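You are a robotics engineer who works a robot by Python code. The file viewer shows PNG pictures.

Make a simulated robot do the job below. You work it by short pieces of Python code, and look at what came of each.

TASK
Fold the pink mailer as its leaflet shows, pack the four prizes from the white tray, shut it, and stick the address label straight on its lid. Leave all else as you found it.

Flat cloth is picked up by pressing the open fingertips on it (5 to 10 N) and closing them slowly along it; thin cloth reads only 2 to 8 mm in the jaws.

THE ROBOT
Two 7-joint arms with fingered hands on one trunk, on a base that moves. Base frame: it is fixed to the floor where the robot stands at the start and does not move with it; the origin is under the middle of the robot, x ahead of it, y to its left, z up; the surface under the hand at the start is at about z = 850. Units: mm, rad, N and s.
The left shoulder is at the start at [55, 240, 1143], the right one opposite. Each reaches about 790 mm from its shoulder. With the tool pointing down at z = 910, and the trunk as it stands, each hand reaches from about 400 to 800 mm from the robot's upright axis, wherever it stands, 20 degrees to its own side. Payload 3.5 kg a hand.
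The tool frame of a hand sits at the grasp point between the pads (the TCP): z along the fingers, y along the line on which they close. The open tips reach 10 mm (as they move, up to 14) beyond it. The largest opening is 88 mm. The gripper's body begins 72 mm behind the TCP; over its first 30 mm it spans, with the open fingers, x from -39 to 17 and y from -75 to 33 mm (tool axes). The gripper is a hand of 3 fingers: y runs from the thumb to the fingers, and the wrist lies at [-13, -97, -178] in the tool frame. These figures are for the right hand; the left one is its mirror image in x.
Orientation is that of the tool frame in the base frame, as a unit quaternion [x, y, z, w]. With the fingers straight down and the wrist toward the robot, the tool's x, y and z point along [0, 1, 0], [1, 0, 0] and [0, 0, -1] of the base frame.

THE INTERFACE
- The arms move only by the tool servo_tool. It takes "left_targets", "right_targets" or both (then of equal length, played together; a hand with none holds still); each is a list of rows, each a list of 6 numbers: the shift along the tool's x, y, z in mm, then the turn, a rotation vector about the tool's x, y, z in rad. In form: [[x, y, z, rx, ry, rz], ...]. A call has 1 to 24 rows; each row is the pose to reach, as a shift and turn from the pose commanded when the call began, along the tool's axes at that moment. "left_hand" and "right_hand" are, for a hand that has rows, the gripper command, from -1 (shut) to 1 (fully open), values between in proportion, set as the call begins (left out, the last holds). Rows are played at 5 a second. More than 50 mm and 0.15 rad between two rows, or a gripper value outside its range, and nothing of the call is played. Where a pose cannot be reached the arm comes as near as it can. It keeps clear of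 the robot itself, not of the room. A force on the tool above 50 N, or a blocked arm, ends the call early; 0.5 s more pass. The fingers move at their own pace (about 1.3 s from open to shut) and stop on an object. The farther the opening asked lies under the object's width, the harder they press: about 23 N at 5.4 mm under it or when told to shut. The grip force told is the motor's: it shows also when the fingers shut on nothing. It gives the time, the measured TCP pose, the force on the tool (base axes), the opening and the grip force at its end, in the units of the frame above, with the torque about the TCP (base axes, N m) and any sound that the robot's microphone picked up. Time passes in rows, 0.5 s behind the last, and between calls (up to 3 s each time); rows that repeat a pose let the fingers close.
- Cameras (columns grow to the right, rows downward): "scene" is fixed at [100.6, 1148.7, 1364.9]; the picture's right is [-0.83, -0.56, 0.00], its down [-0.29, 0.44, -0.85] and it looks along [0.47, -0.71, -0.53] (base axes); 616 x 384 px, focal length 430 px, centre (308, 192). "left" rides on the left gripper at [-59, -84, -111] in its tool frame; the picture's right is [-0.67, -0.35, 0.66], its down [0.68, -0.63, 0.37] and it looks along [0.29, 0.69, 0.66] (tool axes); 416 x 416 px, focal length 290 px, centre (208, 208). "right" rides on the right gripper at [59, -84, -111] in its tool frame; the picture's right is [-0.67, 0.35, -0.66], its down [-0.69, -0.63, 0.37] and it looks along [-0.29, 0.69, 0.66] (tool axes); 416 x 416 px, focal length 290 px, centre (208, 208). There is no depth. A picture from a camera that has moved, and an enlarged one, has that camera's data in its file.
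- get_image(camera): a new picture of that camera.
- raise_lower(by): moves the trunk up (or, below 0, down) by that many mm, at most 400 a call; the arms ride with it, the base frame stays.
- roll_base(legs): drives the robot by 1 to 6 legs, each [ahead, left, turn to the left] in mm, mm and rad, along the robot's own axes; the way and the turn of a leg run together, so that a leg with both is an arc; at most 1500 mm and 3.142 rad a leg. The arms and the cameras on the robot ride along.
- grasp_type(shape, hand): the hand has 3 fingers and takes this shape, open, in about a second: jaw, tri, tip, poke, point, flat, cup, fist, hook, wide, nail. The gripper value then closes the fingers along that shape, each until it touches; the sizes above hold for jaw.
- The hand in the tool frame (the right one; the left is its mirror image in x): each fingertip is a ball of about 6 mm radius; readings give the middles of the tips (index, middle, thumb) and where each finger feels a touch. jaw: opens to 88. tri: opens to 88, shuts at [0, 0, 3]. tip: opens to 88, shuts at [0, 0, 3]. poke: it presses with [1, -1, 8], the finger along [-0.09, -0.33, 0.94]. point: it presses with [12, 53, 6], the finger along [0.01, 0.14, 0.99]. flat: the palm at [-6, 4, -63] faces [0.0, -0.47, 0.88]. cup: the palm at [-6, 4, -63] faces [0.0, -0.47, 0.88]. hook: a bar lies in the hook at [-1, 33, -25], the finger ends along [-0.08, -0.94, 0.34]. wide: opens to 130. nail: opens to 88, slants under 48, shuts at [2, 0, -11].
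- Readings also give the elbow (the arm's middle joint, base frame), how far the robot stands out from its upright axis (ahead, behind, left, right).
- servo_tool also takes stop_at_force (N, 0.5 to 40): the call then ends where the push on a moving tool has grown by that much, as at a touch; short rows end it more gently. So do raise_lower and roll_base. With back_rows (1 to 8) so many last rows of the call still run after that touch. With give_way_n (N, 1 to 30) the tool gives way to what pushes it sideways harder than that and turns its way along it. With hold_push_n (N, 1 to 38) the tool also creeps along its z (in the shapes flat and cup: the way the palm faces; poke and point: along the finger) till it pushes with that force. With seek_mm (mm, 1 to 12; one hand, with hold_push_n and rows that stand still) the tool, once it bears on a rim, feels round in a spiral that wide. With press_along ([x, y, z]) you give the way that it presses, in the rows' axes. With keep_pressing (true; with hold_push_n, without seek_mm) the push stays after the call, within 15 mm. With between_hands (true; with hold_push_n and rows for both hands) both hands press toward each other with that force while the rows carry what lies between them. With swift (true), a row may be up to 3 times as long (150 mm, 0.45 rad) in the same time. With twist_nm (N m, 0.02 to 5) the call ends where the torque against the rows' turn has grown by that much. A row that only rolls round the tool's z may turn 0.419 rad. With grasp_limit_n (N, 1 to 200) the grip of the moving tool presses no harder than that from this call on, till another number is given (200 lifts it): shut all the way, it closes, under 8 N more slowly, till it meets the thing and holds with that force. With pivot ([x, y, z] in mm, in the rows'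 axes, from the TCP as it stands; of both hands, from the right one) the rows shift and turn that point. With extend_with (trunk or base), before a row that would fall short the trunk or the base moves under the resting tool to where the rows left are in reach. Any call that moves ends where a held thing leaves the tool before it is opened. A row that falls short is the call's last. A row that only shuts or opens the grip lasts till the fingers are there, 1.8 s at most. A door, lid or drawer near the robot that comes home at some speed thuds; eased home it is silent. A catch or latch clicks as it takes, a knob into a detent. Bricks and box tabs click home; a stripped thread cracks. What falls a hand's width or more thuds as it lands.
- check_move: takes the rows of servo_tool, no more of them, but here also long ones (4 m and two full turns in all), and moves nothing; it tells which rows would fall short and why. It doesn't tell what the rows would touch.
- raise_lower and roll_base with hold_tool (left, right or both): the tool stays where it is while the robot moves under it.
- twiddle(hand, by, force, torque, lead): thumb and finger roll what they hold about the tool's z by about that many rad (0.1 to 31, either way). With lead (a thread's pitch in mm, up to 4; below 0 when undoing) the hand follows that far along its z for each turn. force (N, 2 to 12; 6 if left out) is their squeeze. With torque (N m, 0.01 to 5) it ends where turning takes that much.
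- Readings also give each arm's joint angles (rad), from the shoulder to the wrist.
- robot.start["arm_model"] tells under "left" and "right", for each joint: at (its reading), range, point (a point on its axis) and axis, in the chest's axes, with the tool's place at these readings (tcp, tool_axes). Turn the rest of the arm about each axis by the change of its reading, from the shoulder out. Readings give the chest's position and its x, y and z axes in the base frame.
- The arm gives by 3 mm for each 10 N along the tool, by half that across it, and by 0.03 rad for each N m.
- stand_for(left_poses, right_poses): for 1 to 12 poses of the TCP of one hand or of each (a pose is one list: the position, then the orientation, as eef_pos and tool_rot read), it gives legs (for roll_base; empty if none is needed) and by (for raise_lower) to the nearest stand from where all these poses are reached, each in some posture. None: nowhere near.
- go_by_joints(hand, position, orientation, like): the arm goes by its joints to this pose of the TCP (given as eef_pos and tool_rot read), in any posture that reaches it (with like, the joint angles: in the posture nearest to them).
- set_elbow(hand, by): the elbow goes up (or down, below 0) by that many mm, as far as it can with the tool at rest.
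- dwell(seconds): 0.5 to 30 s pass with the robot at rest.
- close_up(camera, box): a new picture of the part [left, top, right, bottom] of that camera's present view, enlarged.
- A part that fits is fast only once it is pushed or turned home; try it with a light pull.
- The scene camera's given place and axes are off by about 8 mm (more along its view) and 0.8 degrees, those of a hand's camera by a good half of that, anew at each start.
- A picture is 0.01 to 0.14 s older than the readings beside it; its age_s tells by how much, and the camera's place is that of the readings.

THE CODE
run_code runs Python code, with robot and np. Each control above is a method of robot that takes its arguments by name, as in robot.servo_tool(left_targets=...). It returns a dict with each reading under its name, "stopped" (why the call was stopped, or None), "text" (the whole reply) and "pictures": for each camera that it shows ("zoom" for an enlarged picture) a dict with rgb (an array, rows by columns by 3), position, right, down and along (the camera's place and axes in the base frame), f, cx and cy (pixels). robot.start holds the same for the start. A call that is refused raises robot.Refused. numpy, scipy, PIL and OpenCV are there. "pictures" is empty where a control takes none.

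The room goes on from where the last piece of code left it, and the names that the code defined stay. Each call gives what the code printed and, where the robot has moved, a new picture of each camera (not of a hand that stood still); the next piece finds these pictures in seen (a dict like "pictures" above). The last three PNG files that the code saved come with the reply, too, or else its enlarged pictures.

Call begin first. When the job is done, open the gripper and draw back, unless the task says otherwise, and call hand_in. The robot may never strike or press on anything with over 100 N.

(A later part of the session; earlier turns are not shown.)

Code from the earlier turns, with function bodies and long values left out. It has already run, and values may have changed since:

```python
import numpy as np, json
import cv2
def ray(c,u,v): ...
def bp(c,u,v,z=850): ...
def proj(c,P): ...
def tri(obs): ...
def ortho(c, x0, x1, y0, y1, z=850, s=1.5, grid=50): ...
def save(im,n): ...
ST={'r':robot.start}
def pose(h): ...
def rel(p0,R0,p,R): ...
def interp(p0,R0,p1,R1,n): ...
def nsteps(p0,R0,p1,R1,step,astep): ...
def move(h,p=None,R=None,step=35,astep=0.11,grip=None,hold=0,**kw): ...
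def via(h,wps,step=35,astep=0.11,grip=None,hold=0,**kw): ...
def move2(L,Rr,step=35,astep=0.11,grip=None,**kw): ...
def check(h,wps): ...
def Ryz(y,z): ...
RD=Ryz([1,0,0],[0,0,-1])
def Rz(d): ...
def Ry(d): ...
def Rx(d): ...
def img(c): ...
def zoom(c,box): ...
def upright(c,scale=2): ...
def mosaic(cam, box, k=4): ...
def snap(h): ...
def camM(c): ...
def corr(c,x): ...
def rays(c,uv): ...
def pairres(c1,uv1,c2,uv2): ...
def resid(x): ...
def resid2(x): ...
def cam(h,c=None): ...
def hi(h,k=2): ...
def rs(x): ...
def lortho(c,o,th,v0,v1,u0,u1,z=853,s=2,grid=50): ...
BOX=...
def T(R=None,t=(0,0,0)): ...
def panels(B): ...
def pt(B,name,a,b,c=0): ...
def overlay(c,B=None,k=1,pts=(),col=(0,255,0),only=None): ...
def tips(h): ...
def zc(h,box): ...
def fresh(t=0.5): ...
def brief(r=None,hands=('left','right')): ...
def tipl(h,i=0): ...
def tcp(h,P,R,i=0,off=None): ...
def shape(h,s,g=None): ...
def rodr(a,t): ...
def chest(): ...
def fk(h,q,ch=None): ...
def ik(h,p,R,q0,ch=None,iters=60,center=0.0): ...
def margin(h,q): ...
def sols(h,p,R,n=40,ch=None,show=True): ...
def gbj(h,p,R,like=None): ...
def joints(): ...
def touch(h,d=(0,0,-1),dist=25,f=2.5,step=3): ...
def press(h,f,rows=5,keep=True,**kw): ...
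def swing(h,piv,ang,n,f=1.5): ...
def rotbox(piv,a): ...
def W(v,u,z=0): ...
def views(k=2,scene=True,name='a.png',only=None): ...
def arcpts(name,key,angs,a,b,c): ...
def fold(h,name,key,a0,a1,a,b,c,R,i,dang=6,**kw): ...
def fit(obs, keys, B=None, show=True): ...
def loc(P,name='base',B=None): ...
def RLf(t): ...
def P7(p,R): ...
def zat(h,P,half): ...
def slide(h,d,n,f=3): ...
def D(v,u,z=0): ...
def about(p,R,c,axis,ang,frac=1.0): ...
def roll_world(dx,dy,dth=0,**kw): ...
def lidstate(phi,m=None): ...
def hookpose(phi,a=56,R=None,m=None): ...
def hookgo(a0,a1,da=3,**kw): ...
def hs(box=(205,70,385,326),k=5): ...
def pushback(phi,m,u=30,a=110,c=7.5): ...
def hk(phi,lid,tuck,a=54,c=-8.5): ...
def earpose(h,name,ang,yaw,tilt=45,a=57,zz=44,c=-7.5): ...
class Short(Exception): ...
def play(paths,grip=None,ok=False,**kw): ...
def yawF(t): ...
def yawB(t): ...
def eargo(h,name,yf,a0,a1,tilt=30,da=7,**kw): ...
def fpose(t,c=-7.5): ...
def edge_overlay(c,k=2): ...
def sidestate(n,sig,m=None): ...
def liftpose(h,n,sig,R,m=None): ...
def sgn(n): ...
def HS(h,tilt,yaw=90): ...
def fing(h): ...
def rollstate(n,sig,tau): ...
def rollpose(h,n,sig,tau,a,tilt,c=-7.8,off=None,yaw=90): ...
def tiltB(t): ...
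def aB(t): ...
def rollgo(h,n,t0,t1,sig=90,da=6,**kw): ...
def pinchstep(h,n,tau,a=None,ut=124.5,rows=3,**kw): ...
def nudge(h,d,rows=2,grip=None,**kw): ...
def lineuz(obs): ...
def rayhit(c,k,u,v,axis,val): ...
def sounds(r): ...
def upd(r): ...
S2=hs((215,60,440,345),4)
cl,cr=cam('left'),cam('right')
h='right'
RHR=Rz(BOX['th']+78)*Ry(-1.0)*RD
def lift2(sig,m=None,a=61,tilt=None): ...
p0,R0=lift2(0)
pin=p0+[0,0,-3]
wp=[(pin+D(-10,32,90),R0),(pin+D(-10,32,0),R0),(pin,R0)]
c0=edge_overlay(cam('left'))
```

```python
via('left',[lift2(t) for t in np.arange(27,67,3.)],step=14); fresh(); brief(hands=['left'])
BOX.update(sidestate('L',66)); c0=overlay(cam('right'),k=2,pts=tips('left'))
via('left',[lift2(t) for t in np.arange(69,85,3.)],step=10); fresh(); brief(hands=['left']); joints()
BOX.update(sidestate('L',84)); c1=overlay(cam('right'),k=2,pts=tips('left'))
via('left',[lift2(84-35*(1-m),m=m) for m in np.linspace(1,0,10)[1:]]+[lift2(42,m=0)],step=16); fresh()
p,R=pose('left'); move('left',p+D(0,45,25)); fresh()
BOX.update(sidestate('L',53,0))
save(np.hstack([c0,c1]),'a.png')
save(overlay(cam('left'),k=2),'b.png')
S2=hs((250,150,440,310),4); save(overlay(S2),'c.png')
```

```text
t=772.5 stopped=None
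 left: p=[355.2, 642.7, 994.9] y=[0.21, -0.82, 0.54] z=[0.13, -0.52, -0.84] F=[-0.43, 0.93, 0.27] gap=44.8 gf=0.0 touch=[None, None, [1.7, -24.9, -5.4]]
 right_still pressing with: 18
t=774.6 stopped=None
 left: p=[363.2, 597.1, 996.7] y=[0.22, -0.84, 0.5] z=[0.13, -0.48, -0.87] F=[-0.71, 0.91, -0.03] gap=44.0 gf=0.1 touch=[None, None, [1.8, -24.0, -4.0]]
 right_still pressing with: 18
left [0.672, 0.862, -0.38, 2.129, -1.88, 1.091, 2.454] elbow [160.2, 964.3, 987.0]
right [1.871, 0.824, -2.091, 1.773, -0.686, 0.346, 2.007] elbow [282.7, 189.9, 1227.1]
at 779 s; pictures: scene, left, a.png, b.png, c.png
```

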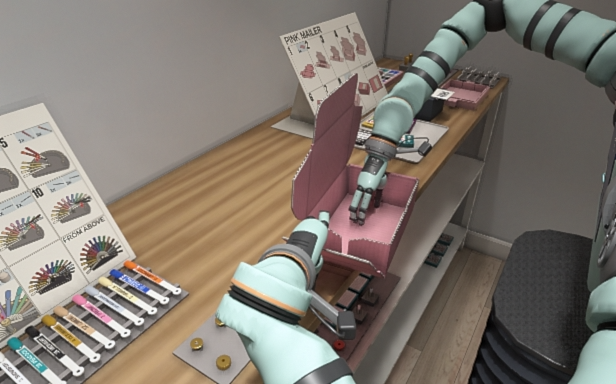

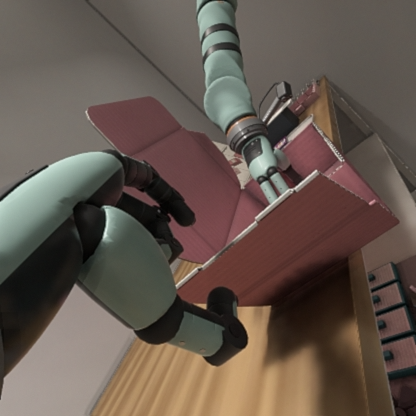

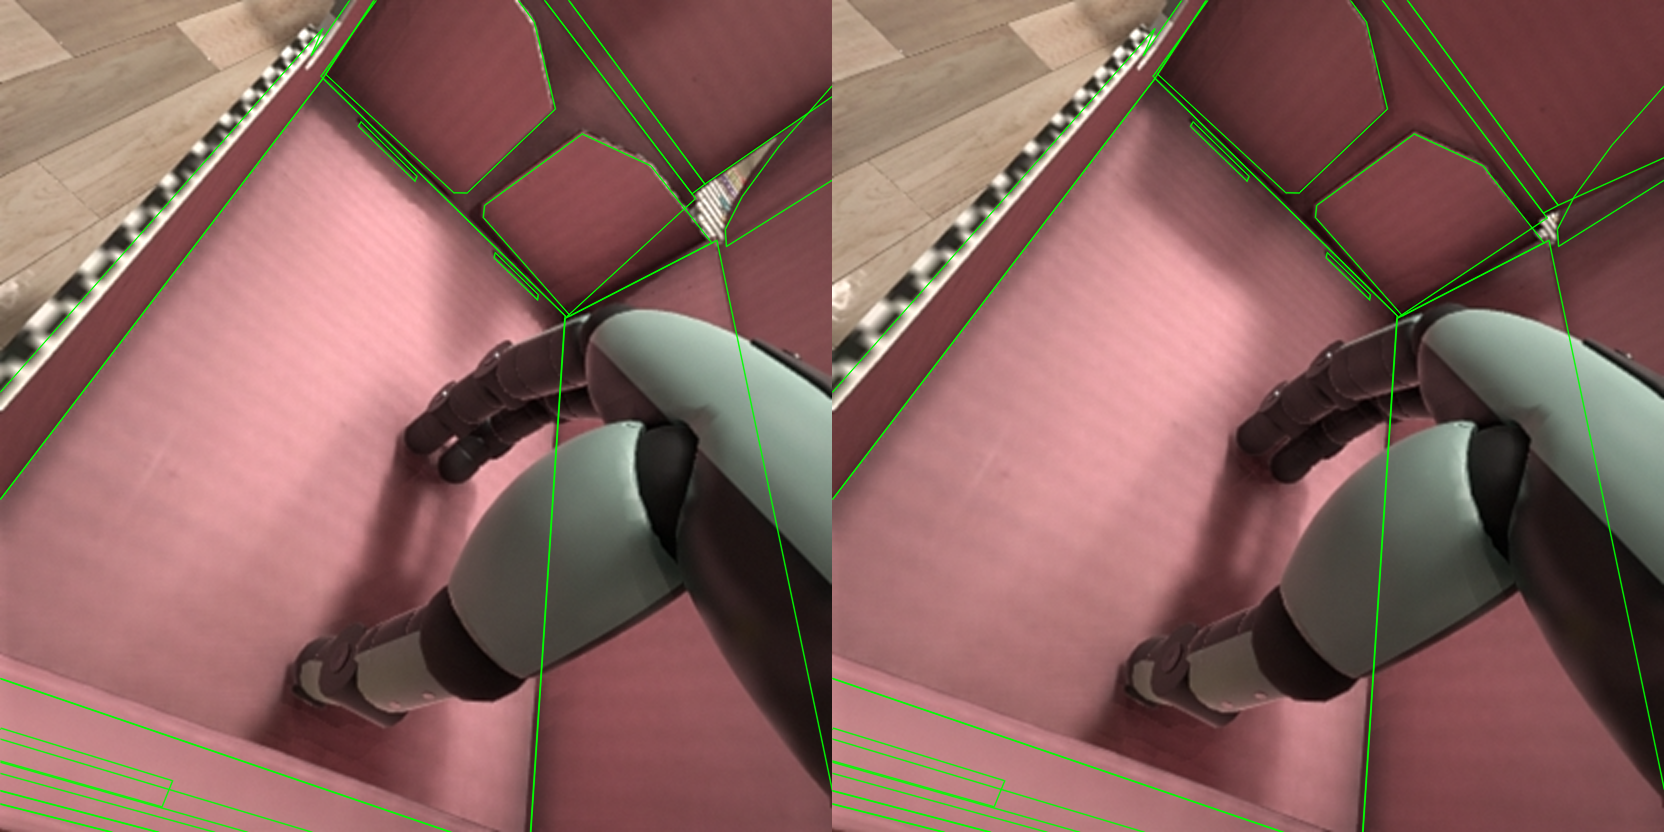

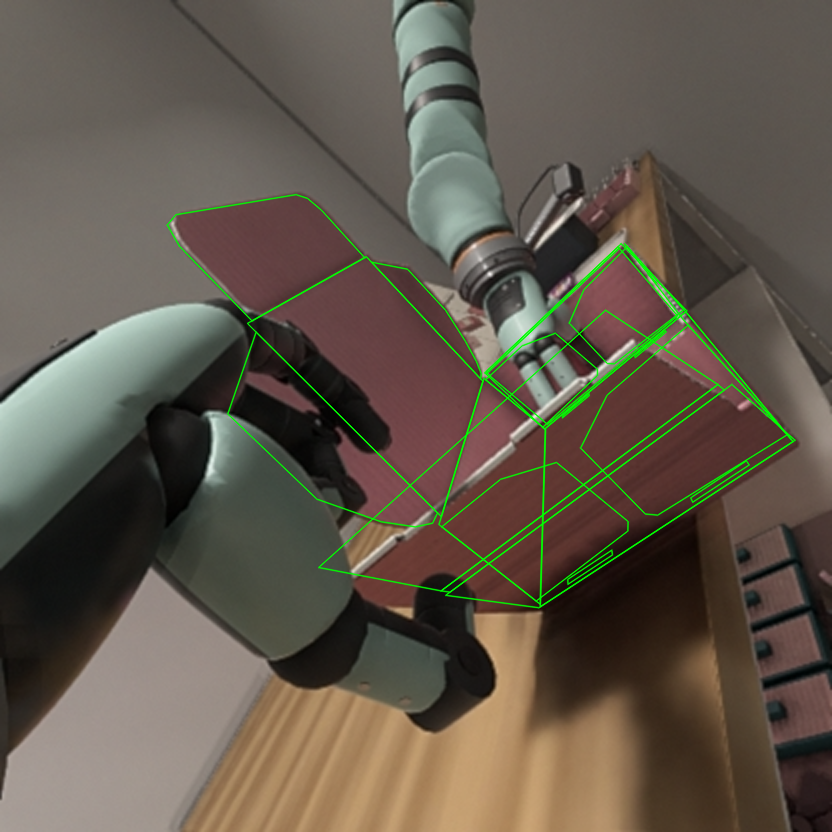

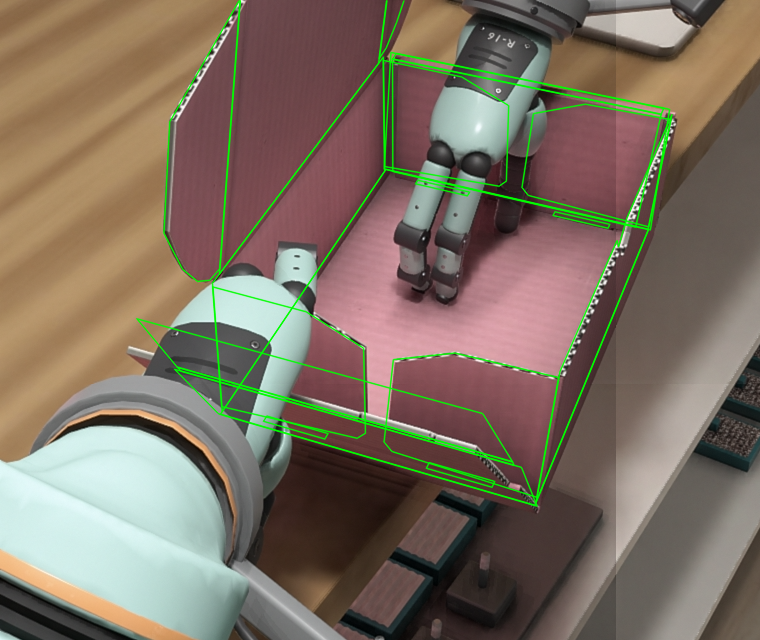

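```python
h='left'; BOX.update(sidestate('L',47,0))
p,R=pose(h); move(h,p+D(0,35,25)); shape(h,'jaw',0.0)
p0,R0=rollpose(h,'L',47,0,62,44,c=-11)
wp=[(p0+D(0,25,3),R0)]
A=[rollpose(h,'L',47+33*m,26*m,62-3*m,44-8*m,c=-11+3*m) for m in np.linspace(0,1,9)]+[rollpose(h,'L',83,26,59,36)]
print(p0,check(h,wp+A[::2]+[rollpose(h,'L',90,90,53,6),rollpose(h,'L',90,180,60,0)]))
via(h,wp); fresh(); joints()
via(h,A,step=12); fresh(); brief(hands=[h])
move(h,grip=0.45,hold=3); fresh()
rollgo(h,'L',24,45); rollgo(h,'L',45,70); rollgo(h,'L',70,92); joints()
views()
```

```text
[336.3 760.4 931.3] every row is in reach
left fingertips at the last pose, as now bent (base frame): [[357.0, 620.0, 866.0], [370.0, 623.0, 866.0], [352.0, 676.0, 866.0]]
left [0.143, 0.93, 0.059, 1.791, -1.279, 1.489, 1.375] elbow [27.1, 1007.1, 963.3]
right [1.866, 0.826, -2.087, 1.772, -0.686, 0.346, 2.002] elbow [284.8, 190.4, 1225.5]
t=789.7 stopped=None
 left: p=[356.8, 653.7, 975.4] y=[0.13, -0.8, 0.59] z=[0.1, -0.58, -0.81] F=[-0.12, 1.03, 0.06] gap=43.4 gf=0.1 touch=None
 right_still pressing with: 18
45 F [-1.01, 1.48, 1.17] [[-7.4, 40.5, 9.3], None, None] thumb [ -0.7 146.6  91.8]
70 F [0.56, -0.34, 1.49] [None, [6.7, 40.1, 10.5], None] thumb [ -4.5 134.9  83.4]
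92 F [-0.26, 0.27, 1.96] [None, [6.7, 38.2, 9.5], None] thumb [  0.4 133.9  76.8]
left [0.904, 0.923, -0.658, 2.037, -2.042, 1.37, 2.412] elbow [200.6, 959.8, 1033.7]
right [1.868, 0.826, -2.089, 1.773, -0.686, 0.344, 2.004] elbow [287.1, 191.7, 1229.9]
at 799 s; pictures: scene, left, a.png, b.png
```

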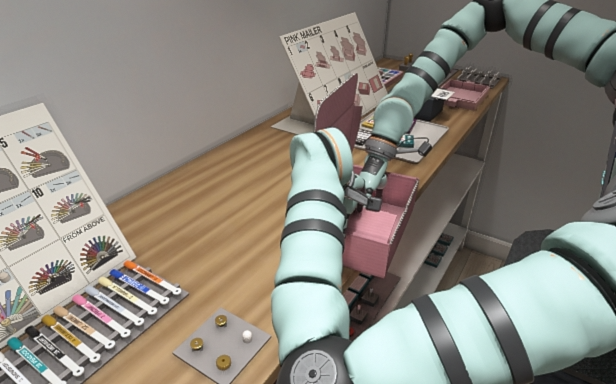

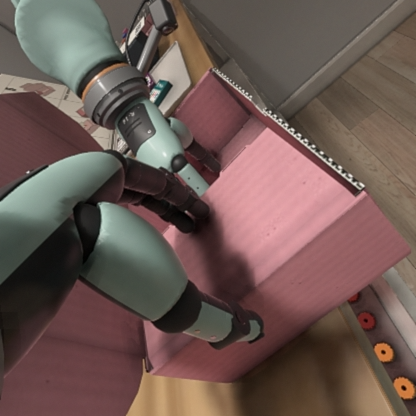

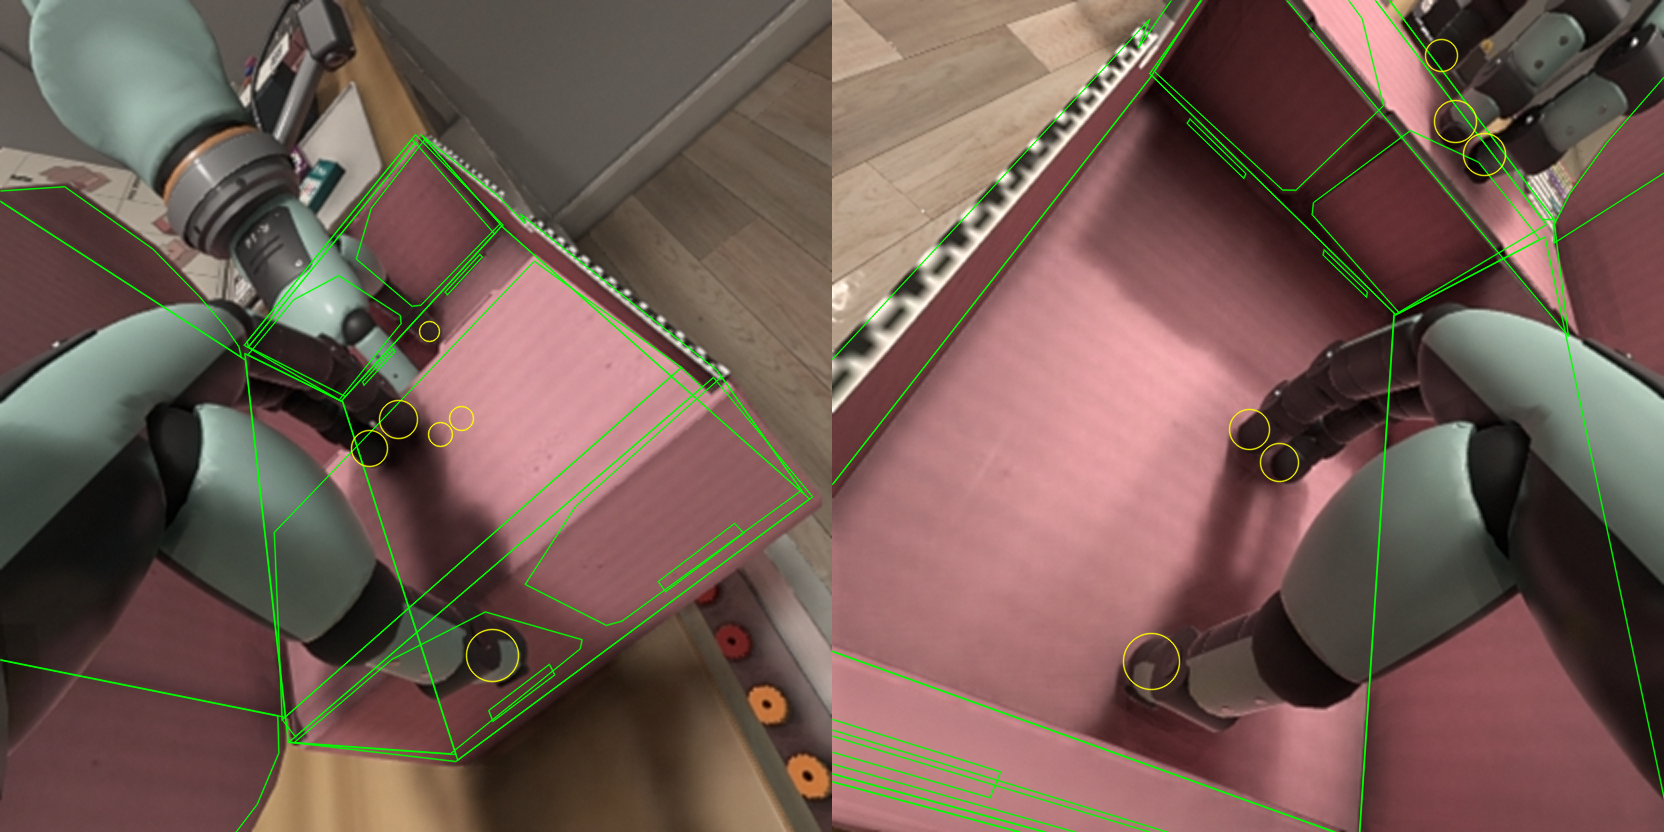

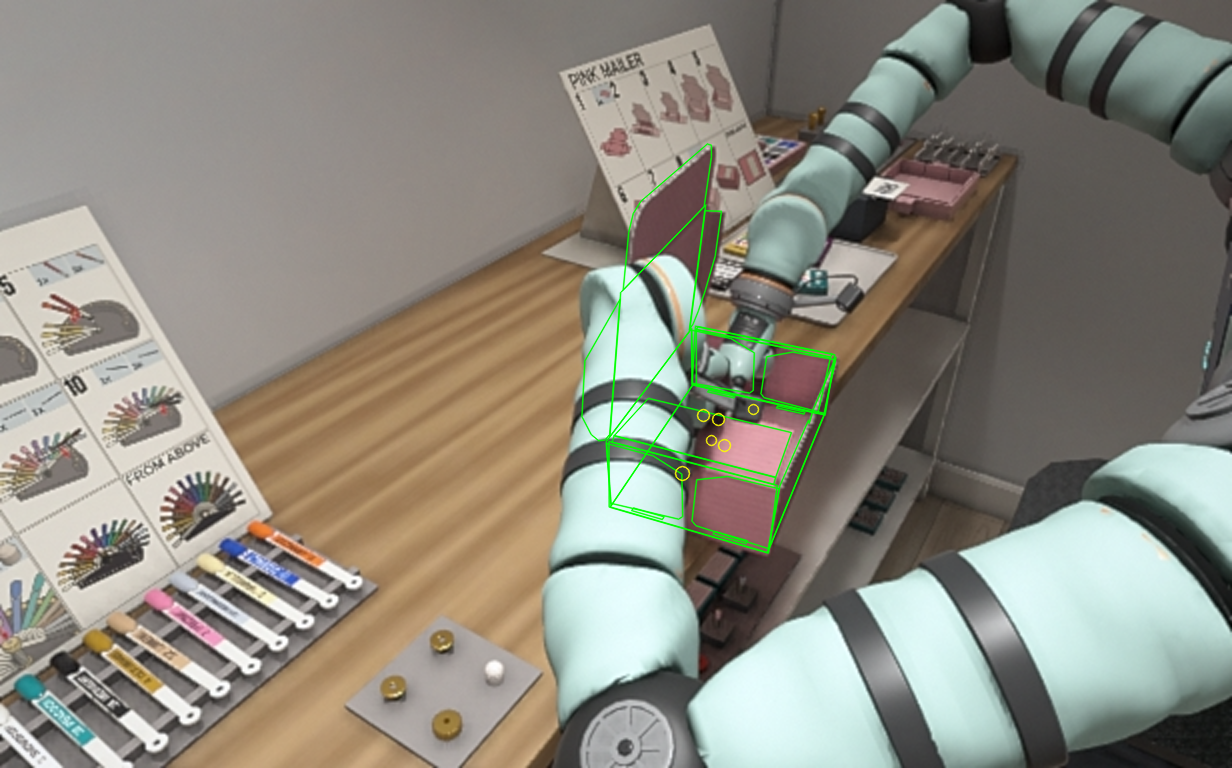

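```python
robot.servo_tool(left_targets=[[0]*6],grasp_limit_n=30)
for t,a in ((100,53),(115,55),(128,58),(140,61),(150,63),(158,65)): pinchstep(h,'L',t,a=a)
z2=zat('right',W(39,100,8),50); save(cv2.resize(z2['rgb'],None,fx=2,fy=2),'a.png')
```

```text
100 op 56 53.3 gf 4.7 F [0.24, 0.44, 1.3] [None, [9.2, 32.0, 10.7], [0.6, -27.8, 5.0]] fing [ 7.8 57.  79.3] thumb [ -2.  121.3  75. ]
115 op 56 51.3 gf 0.3 F [-0.18, 0.23, 1.42] [None, [10.1, 28.9, 9.8], [0.3, -26.2, 3.6]] fing [ 5.1 61.8 59.9] thumb [ -3.9 124.   58.6]
128 op 54 53.4 gf 0.0 F [-0.62, -0.4, 1.41] [None, [12.0, 32.7, 9.8], None] fing [ 9.5 57.7 47. ] thumb [  0.1 123.6  48.7]
140 op 49 44.6 gf 0.2 F [0.65, 1.4, 3.32] [[-5.9, 25.0, 6.7], [10.5, 25.7, 7.9], [-0.1, -22.6, 1.9]] fing [ 8.1 66.2 35. ] thumb [ -1.  124.6  35. ]
150 op 42 40.0 gf 0.7 F [-0.79, 1.76, 2.81] [[-4.8, 22.1, 6.7], [10.1, 21.5, 5.8], [-0.4, -21.1, 2.8]] fing [ 7.9 71.  25.3] thumb [ -2.6 124.3  24.8]
158 op 36 34.5 gf 1.1 F [-0.2, 1.63, 2.53] [None, [8.8, 18.0, 5.4], [0.2, -17.5, 2.1]] fing [ 6.4 76.6 18.7] thumb [ -1.6 122.6  18.8]
at 813 s; pictures: scene, left, a.png
```

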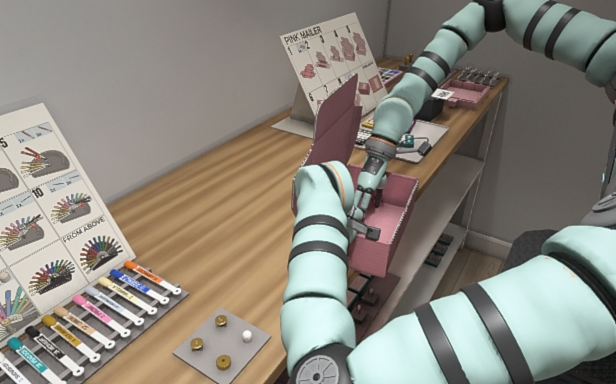

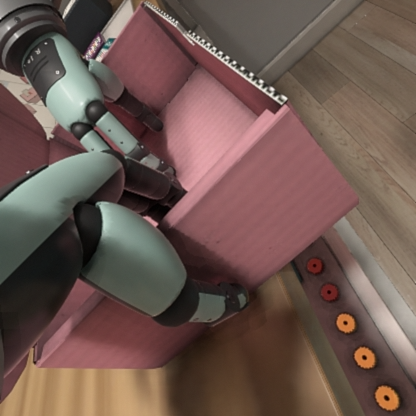

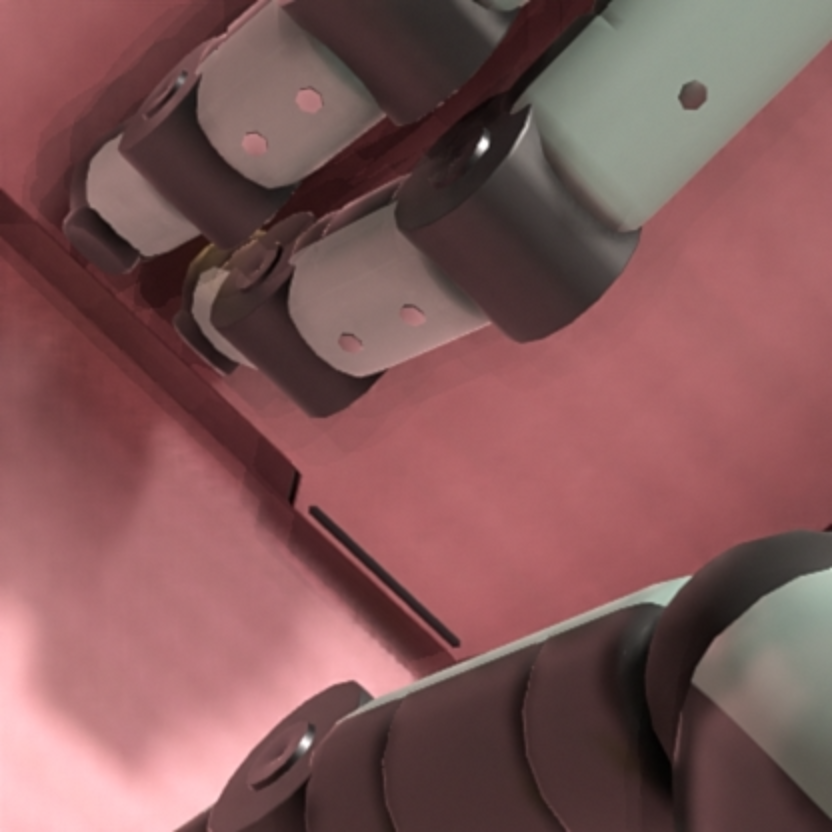

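```python
fresh(0.5)
brief()
print(BOX)
for h in ['left','right']:
    print(h,[loc(t,h+' tip') for t in tips(h)])
import inspect
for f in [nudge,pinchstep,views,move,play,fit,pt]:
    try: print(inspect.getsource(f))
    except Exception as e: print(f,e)
views(scene=True)
```

```text
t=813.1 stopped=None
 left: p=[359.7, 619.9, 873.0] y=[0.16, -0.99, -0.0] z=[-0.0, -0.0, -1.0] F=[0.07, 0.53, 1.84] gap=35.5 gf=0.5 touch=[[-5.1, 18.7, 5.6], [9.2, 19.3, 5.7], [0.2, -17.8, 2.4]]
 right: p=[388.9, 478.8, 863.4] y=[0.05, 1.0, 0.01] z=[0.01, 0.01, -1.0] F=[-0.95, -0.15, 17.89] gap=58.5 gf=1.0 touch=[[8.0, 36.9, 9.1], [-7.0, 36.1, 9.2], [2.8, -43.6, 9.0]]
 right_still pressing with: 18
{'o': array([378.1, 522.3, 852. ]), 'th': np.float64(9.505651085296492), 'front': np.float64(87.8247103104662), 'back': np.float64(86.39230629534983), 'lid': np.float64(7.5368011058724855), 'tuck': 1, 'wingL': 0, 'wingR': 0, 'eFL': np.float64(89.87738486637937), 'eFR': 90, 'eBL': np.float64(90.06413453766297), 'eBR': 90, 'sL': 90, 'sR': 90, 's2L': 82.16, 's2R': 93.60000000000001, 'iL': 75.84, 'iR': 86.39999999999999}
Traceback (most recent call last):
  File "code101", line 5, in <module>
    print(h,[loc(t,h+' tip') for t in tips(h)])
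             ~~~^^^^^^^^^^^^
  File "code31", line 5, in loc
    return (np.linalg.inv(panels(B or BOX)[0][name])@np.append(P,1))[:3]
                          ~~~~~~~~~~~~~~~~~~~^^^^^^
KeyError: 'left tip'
at 813 s; pictures: scene
```

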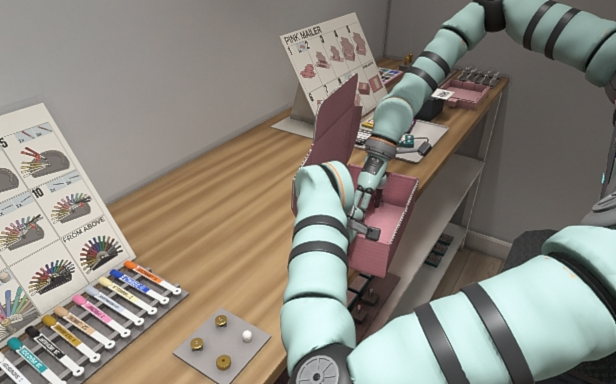

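```python
for h in ['left','right']:
    print(h,[np.round(loc(t,'base'),1) for t in tips(h)])
print(panels(BOX)[0].keys())
print(panels(BOX)[1])
views(scene=True)
```

```text
left [array([-6.8, 75.3, 18.5]), array([ 6.6, 74.7, 18.2]), array([ -2. , 123.5,  19.5])]
right [array([ 5.9, -9.4,  8.1]), array([ 20.3, -10.9,   8.4]), array([ -4.4, -82. ,   9. ])]
dict_keys(['base', 'front', 'back', 'eFL', 'eFR', 'eBL', 'eBR', 'lid', 'tuck', 'wingL', 'wingR', 'sL', 's2L', 'iL', 'slotLF', 'slotLB', 'sR', 's2R', 'iR', 'slotRF', 'slotRB'])
{'base': [(-74, -114.5), (74, -114.5), (74, 114.5), (-74, 114.5)], 'front': [(0, -112.5), (73, -112.5), (73, -10), (63, 0), (73, 10), (73, 112.5), (0, 112.5)], 'back': [(0, -112.5), (72, -112.5), (72, 112.5), (0, 112.5)], 'eFL': [(0, 3), (66, 3), (70, 7), (70, 54), (44, 67), (0, 70)], 'eFR': [(0, -3), (66, -3), (70, -7), (70, -54), (44, -67), (0, -70)], 'eBL': [(0, -3), (66, -3), (70, -7), (70, -54), (44, -67), (0, -70)], 'eBR': [(0, 3), (66, 3), (70, 7), (70, 54), (44, 67), (0, 70)], 'lid': [(0, -105), (144, -105), (144, 105), (0, 105)], 'tuck': [(0, -100), (50, -100), (63, -94), (68, -80), (68, 80), (63, 94), (50, 100), (0, 100)], 'wingL': [(0, -3), (11, -4), (25, -13), (42, -31), (63, -63), (63, -115), (0, -138)], 'wingR': [(0, 3), (11, 4), (25, 13), (42, 31), (63, 63), (63, 115), (0, 138)], 'sL': [(0, -75), (74.5, -75), (74.5, 75), (0, 75)], 's2L': [(0, -72), (6, -72), (6, 72), (0, 72)], 'iL': [(0, -72), (70.5, -68), (70.5, 68), (0, 72)], 'slotLF': [(-24, 107), (-54, 107), (-54, 111), (-24, 111)], 'slotLB': [(24, 107), (54, 107), (54, 111), (24, 111)], 'sR': [(0, -75), (74.5, -75), (74.5, 75), (0, 75)], 's2R': [(0, -72), (6, -72), (6, 72), (0, 72)], 'iR': [(0, -72), (70.5, -68), (70.5, 68), (0, 72)], 'slotRF': [(-24, -107), (-54, -107), (-54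, -111), (-24, -111)], 'slotRB': [(24, -107), (54, -107), (54, -111), (24, -111)]}
at 813 s; pictures: a.png, b.png
```

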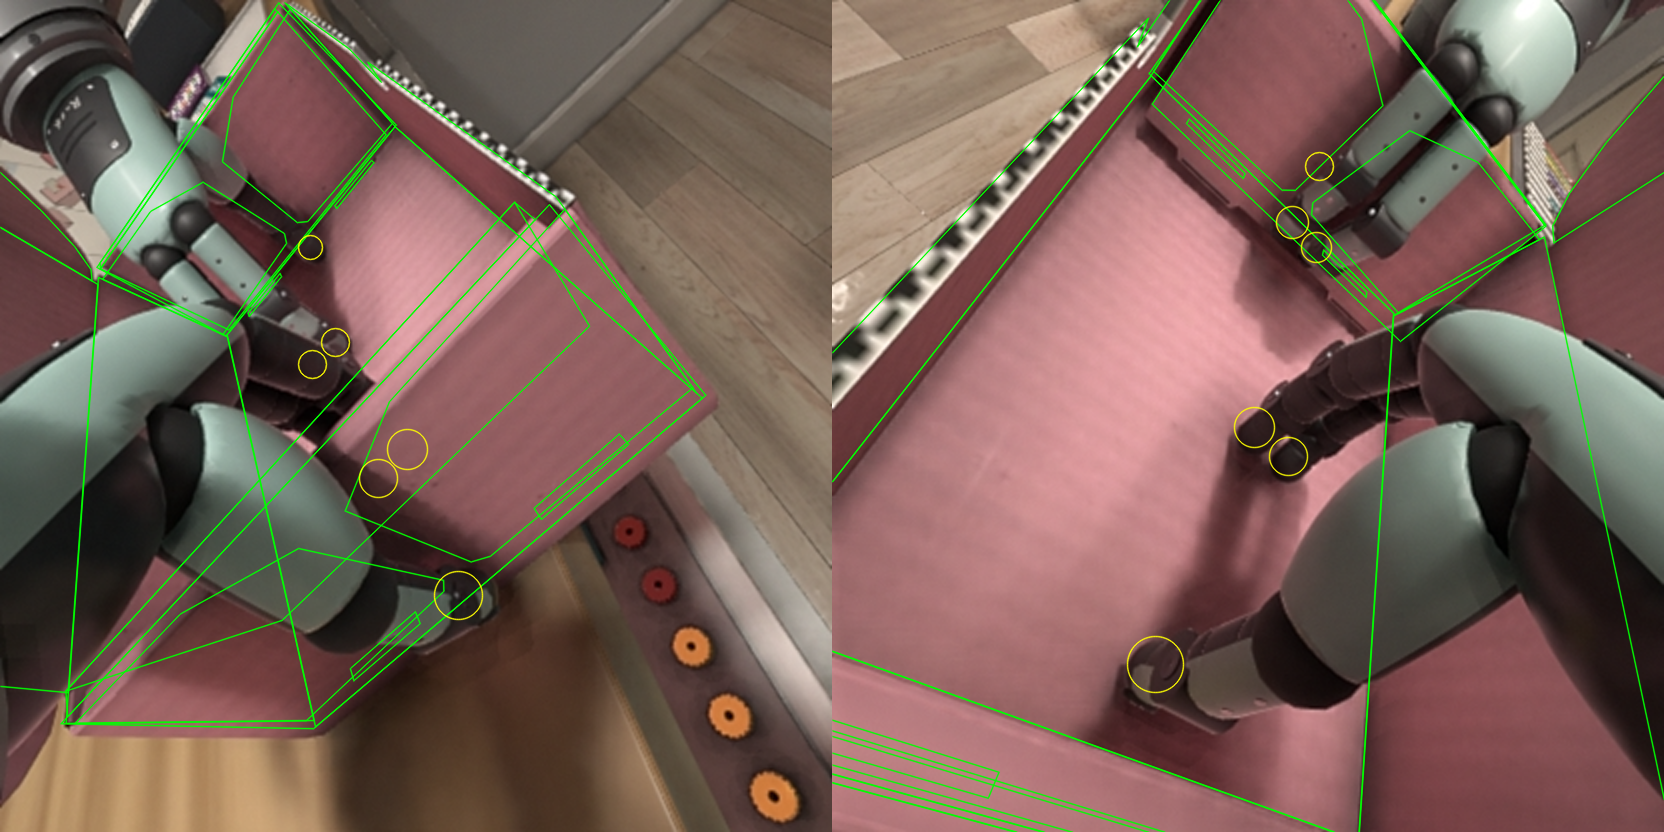

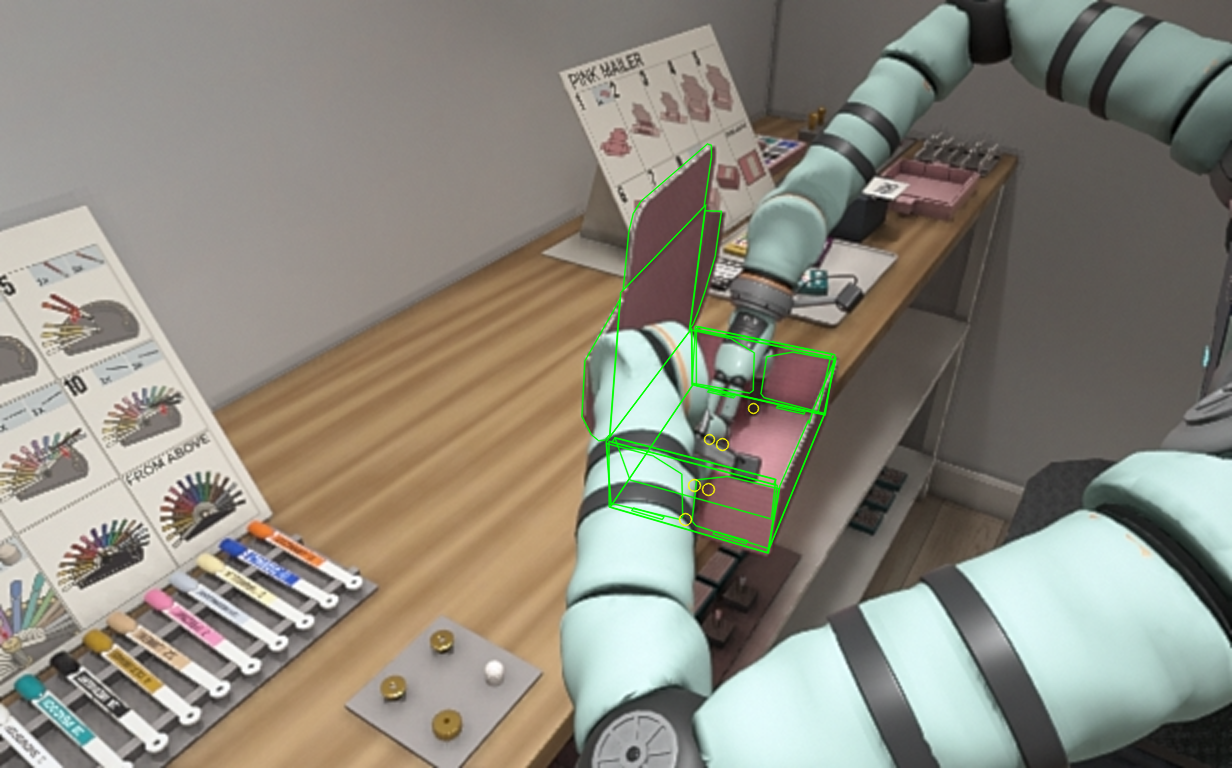

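```python
def st(h='left'):
    r=ST['r']
    print(h,'tcp',np.round(loc(pose(h)[0]),1),[np.round(loc(t),1) for t in tips(h)])
    brief(hands=[h])
nudge('left',D(0,3,-4),rows=5,grip=28/44-1,grasp_limit_n=30); st()
nudge('left',D(0,2.5,0),rows=5,grip=22/44-1,grasp_limit_n=30); st()
views(scene=False)
```

```text
nudge None {} gap 27.8 gf 3.1 F [-0.53, 1.93, 2.08] [[-4.6, 13.8, 5.6], [9.2, 14.0, 4.0], [-1.0, -15.4, 2.5]] tips [ 6.  82.8 14.2] [ -3.6 120.5  15.2]
left tcp [ -3.5 101.8  16.7] [array([-9. , 82.9, 14.4]), array([ 6. , 82.8, 14.2]), array([ -3.6, 120.5,  15.2])]
t=815.1 stopped=None
 left: p=[357.8, 622.2, 868.7] y=[0.16, -0.99, -0.0] z=[-0.0, -0.0, -1.0] F=[-0.53, 1.93, 2.08] gap=27.8 gf=3.1 touch=[[-4.6, 13.8, 5.6], [9.2, 14.0, 4.0], [-1.0, -15.4, 2.5]]
 right_still pressing with: 18
nudge None {} gap 23.3 gf 5.9 F [0.52, 0.18, 4.0] [[-4.1, 14.6, 4.0], [9.8, 13.3, 3.3], [0.3, -12.0, 1.7]] tips [ 6.8 86.5 13.3] [ -3.4 121.4  14.6]
left tcp [ -3.  104.7  16.3] [array([-8.3, 86.8, 12.8]), array([ 6.8, 86.5, 13.3]), array([ -3.4, 121.4,  14.6])]
t=817.1 stopped=None
 left: p=[357.8, 625.1, 868.3] y=[0.16, -0.99, -0.0] z=[-0.0, -0.0, -1.0] F=[0.52, 0.18, 4.0] gap=23.3 gf=5.9 touch=[[-4.1, 14.6, 4.0], [9.8, 13.3, 3.3], [0.3, -12.0, 1.7]]
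 right_still pressing with: 18
at 817 s; pictures: scene, left, a.png
```

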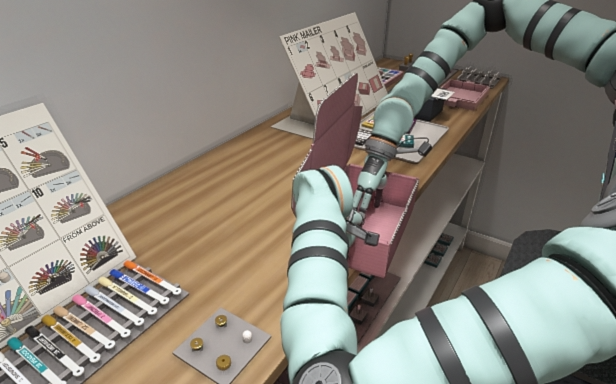

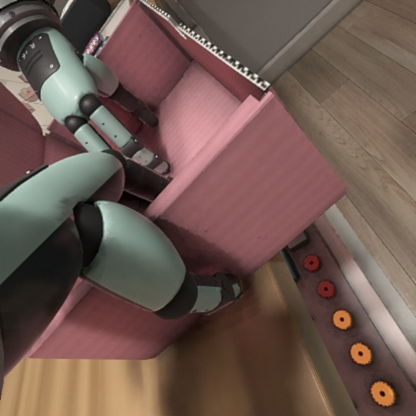

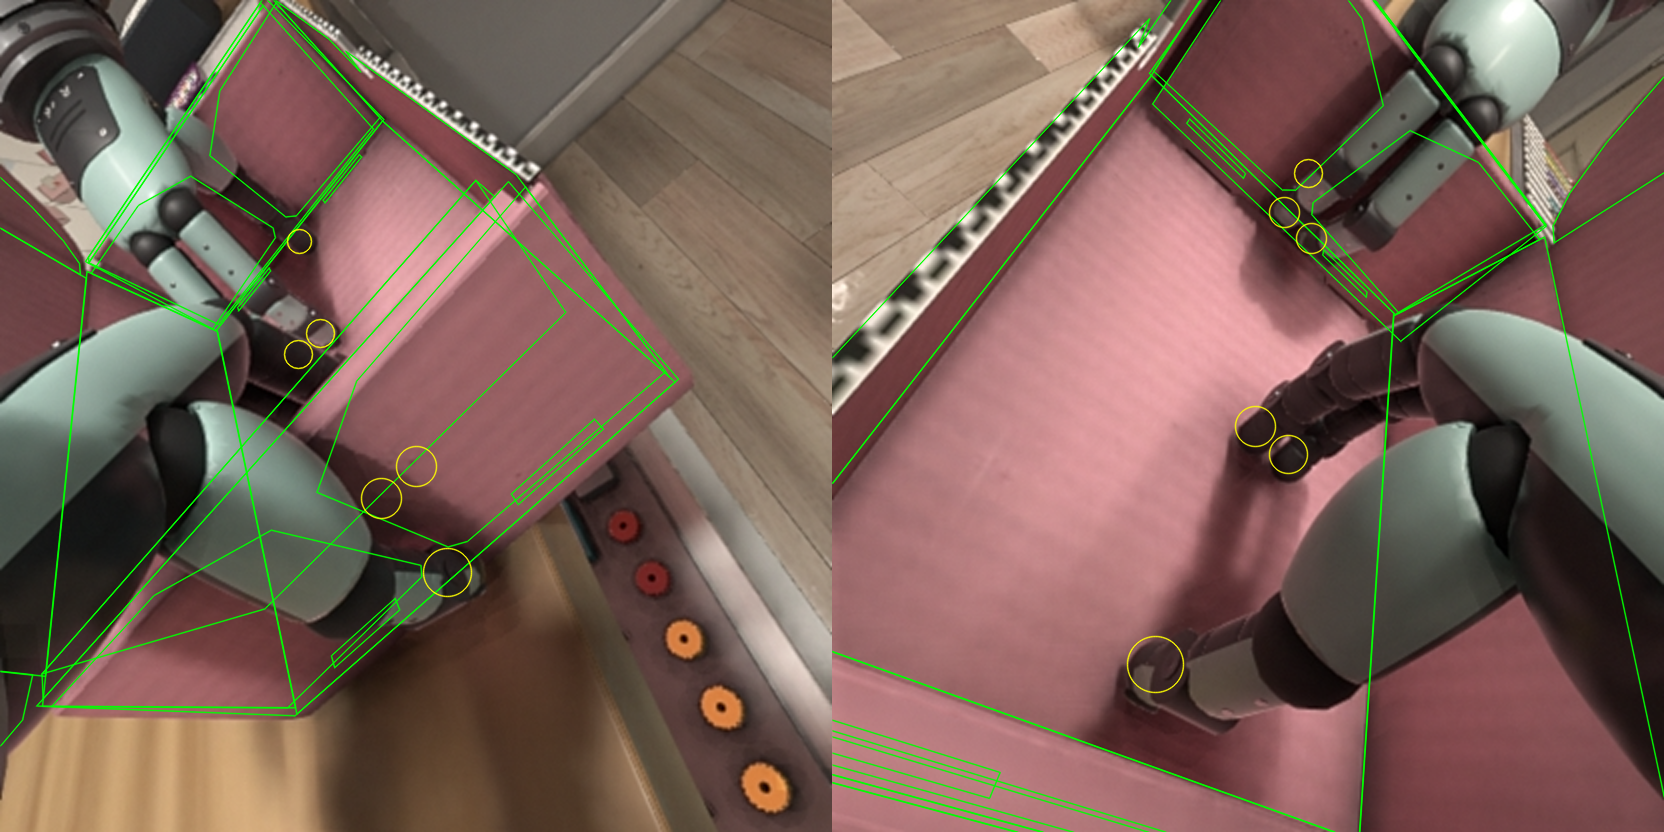

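```python
nudge('left',D(0,3.5,1),rows=5,grip=14/44-1,grasp_limit_n=30); st()
nudge('left',D(0,3,0),rows=5,grip=4/44-1,grasp_limit_n=30); st()
print(ST['r']['text'])
views(scene=False)
```

```text
nudge None {} gap 17.7 gf 15.1 F [-0.96, 2.5, 0.2] [[-5.6, 9.6, 3.1], [10.2, 9.7, 2.3], [-0.5, -8.4, 1.0]] tips [ 5.4 97.2 13.6] [ -2.4 121.6  13.5]
left tcp [ -3.2 110.4  15.1] [array([-7.8, 96.5, 13. ]), array([ 5.4, 97.2, 13.6]), array([ -2.4, 121.6,  13.5])]
t=819.1 stopped=None
 left: p=[356.7, 630.7, 867.1] y=[0.16, -0.99, -0.0] z=[-0.0, -0.0, -1.0] F=[-0.96, 2.5, 0.2] gap=17.7 gf=15.1 touch=[[-5.6, 9.6, 3.1], [10.2, 9.7, 2.3], [-0.5, -8.4, 1.0]]
 right_still pressing with: 18
  SOUND ['heard: click, click']
nudge None {'heard': 'click, click'} gap 10.0 gf 23.3 F [1.34, 1.83, -0.08] [[-5.9, 5.2, 1.5], [8.4, 5.1, 2.2], [0.2, -4.4, 2.2]] tips [  6.5 104.8  14. ] [ -1.7 119.8  15.3]
left tcp [ -1.5 112.9  16.2] [array([ -7.4, 104.8,  14.2]), array([  6.5, 104.8,  14. ]), array([ -1.7, 119.8,  15.3])]
t=820.8 stopped=None
 left: p=[357.9, 633.4, 868.2] y=[0.16, -0.99, -0.0] z=[-0.0, -0.0, -1.0] F=[1.34, 1.83, -0.08] gap=10.0 gf=23.3 touch=[[-5.9, 5.2, 1.5], [8.4, 5.1, 2.2], [0.2, -4.4, 2.2]]
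 right_still pressing with: 18
clock: 820.8
left_eef_pos: [357.9, 633.4, 868.2]
left_tool_rot: [0.997, 0.082, -0.001, 0.0]
left_contact_force: [1.4, 2.1, -0.5]
left_mean force: [1.34, 1.83, -0.08]
left_moment: [-0.02, 0.01, 0.04]
left_finger_gap: 10.0
left_grip_force: 23.3
left_shape: jaw
left_fingertips: [[-5.8, 8.1, 2.0], [8.1, 8.1, 2.2], [-0.2, -6.9, 0.9]]
left_touch: [[-5.9, 5.2, 1.5], [8.4, 5.1, 2.2], [0.2, -4.4, 2.2]]
left_joint angles: [0.836, 0.916, -0.764, 1.988, -2.128, 1.328, 2.367]
left_elbow: [186.5, 962.2, 1012.3]
right_eef_pos: [388.9, 478.9, 863.3]
right_tool_rot: [0.022, 1.0, 0.005, 0.002]
right_contact_force: [0.2, -1.9, 18.7]
right_mean force: [-0.09, -0.59, 18.53]
right_still pressing with: 18
right_moment: [-0.14, 0.07, -0.02]
right_finger_gap: 58.4
right_grip_force: 0.2
right_shape: jaw
right_fingertips: [[5.2, 33.9, 2.5], [-8.6, 35.1, 3.6], [-0.2, -39.9, 2.3]]
right_touch: [[8.1, 37.0, 9.6], [-7.1, 34.6, 8.9], [2.6, -42.8, 9.3]]
right_joint angles: [1.868, 0.827, -2.087, 1.775, -0.686, 0.342, 2.004]
right_elbow: [282.8, 187.7, 1229.0]
trunk travel left (down, up): [-224.0, 231.0]
robot x, y, heading: [-67.0, 527.0, 0.004]
stands out: [517.0, 261.0, 509.0, 410.0]
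chest position: [-53.0, 527.6, 1147.1]
chest axes: [[0.9898, 0.0026, -0.1426], [-0.0027, 1.0, -0.0009], [0.1426, 0.0012, 0.9898]]
at 821 s; pictures: scene, left, a.png
```

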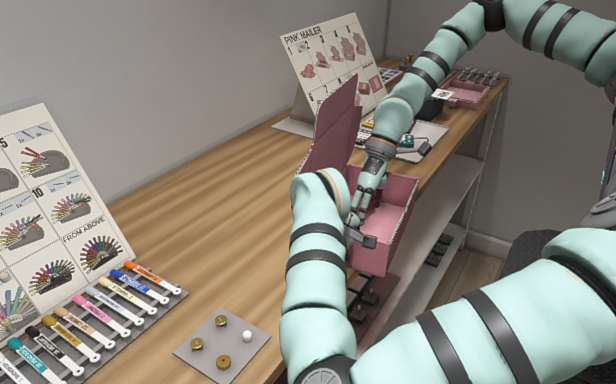

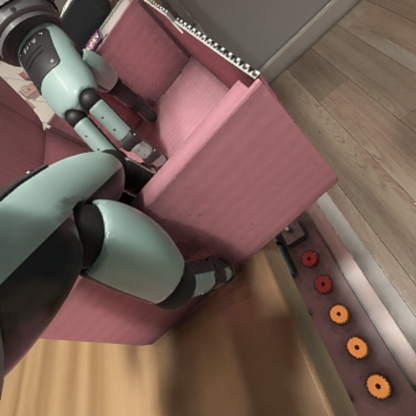

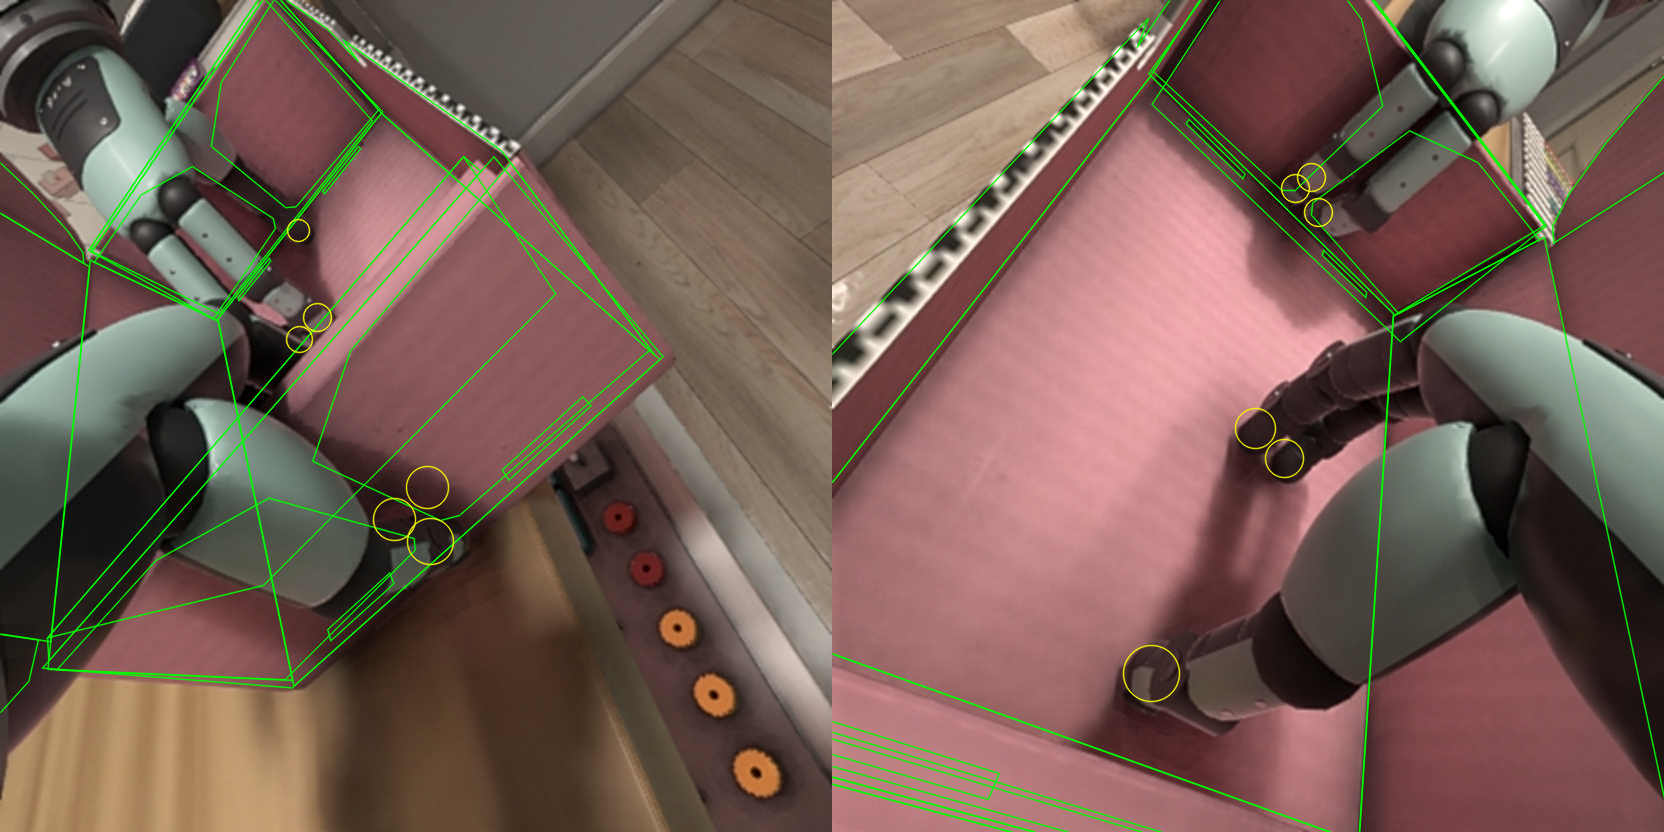

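```python
BOX['s2L']=90;BOX['iL']=90;BOX['s2R']=90;BOX['iR']=90
p,R=pose('right')
via('right',[(p+[0,0,20],R),(p+[-25,-10,150],R)],step=25)
brief()
st('left')
views(scene=True)
```

```text
t=822.8 stopped=None
 left: p=[358.4, 633.1, 868.4] y=[0.16, -0.99, -0.0] z=[-0.0, -0.0, -1.0] F=[-0.6, 0.0, -0.3] gap=9.9 gf=23.3 touch=[[-6.4, 4.4, 2.0], [8.0, 6.5, 2.0], [-0.6, -4.0, 1.5]]
 right: p=[363.8, 467.7, 1003.6] y=[0.04, 1.0, 0.01] z=[0.0, 0.01, -1.0] F=[0.1, -0.1, 0.7] gap=59.5 gf=0.0 touch=None
left tcp [ -1.1 112.5  16.4] [array([ -7.3, 103.4,  14.7]), array([  7. , 104.4,  14.2]), array([ -0.9, 118.7,  15.2])]
t=822.8 stopped=None
 left: p=[358.4, 633.1, 868.4] y=[0.16, -0.99, -0.0] z=[-0.0, -0.0, -1.0] F=[-0.6, 0.0, -0.3] gap=9.9 gf=23.3 touch=[[-6.4, 4.4, 2.0], [8.0, 6.5, 2.0], [-0.6, -4.0, 1.5]]
at 823 s; pictures: scene, right, a.png, b.png
```

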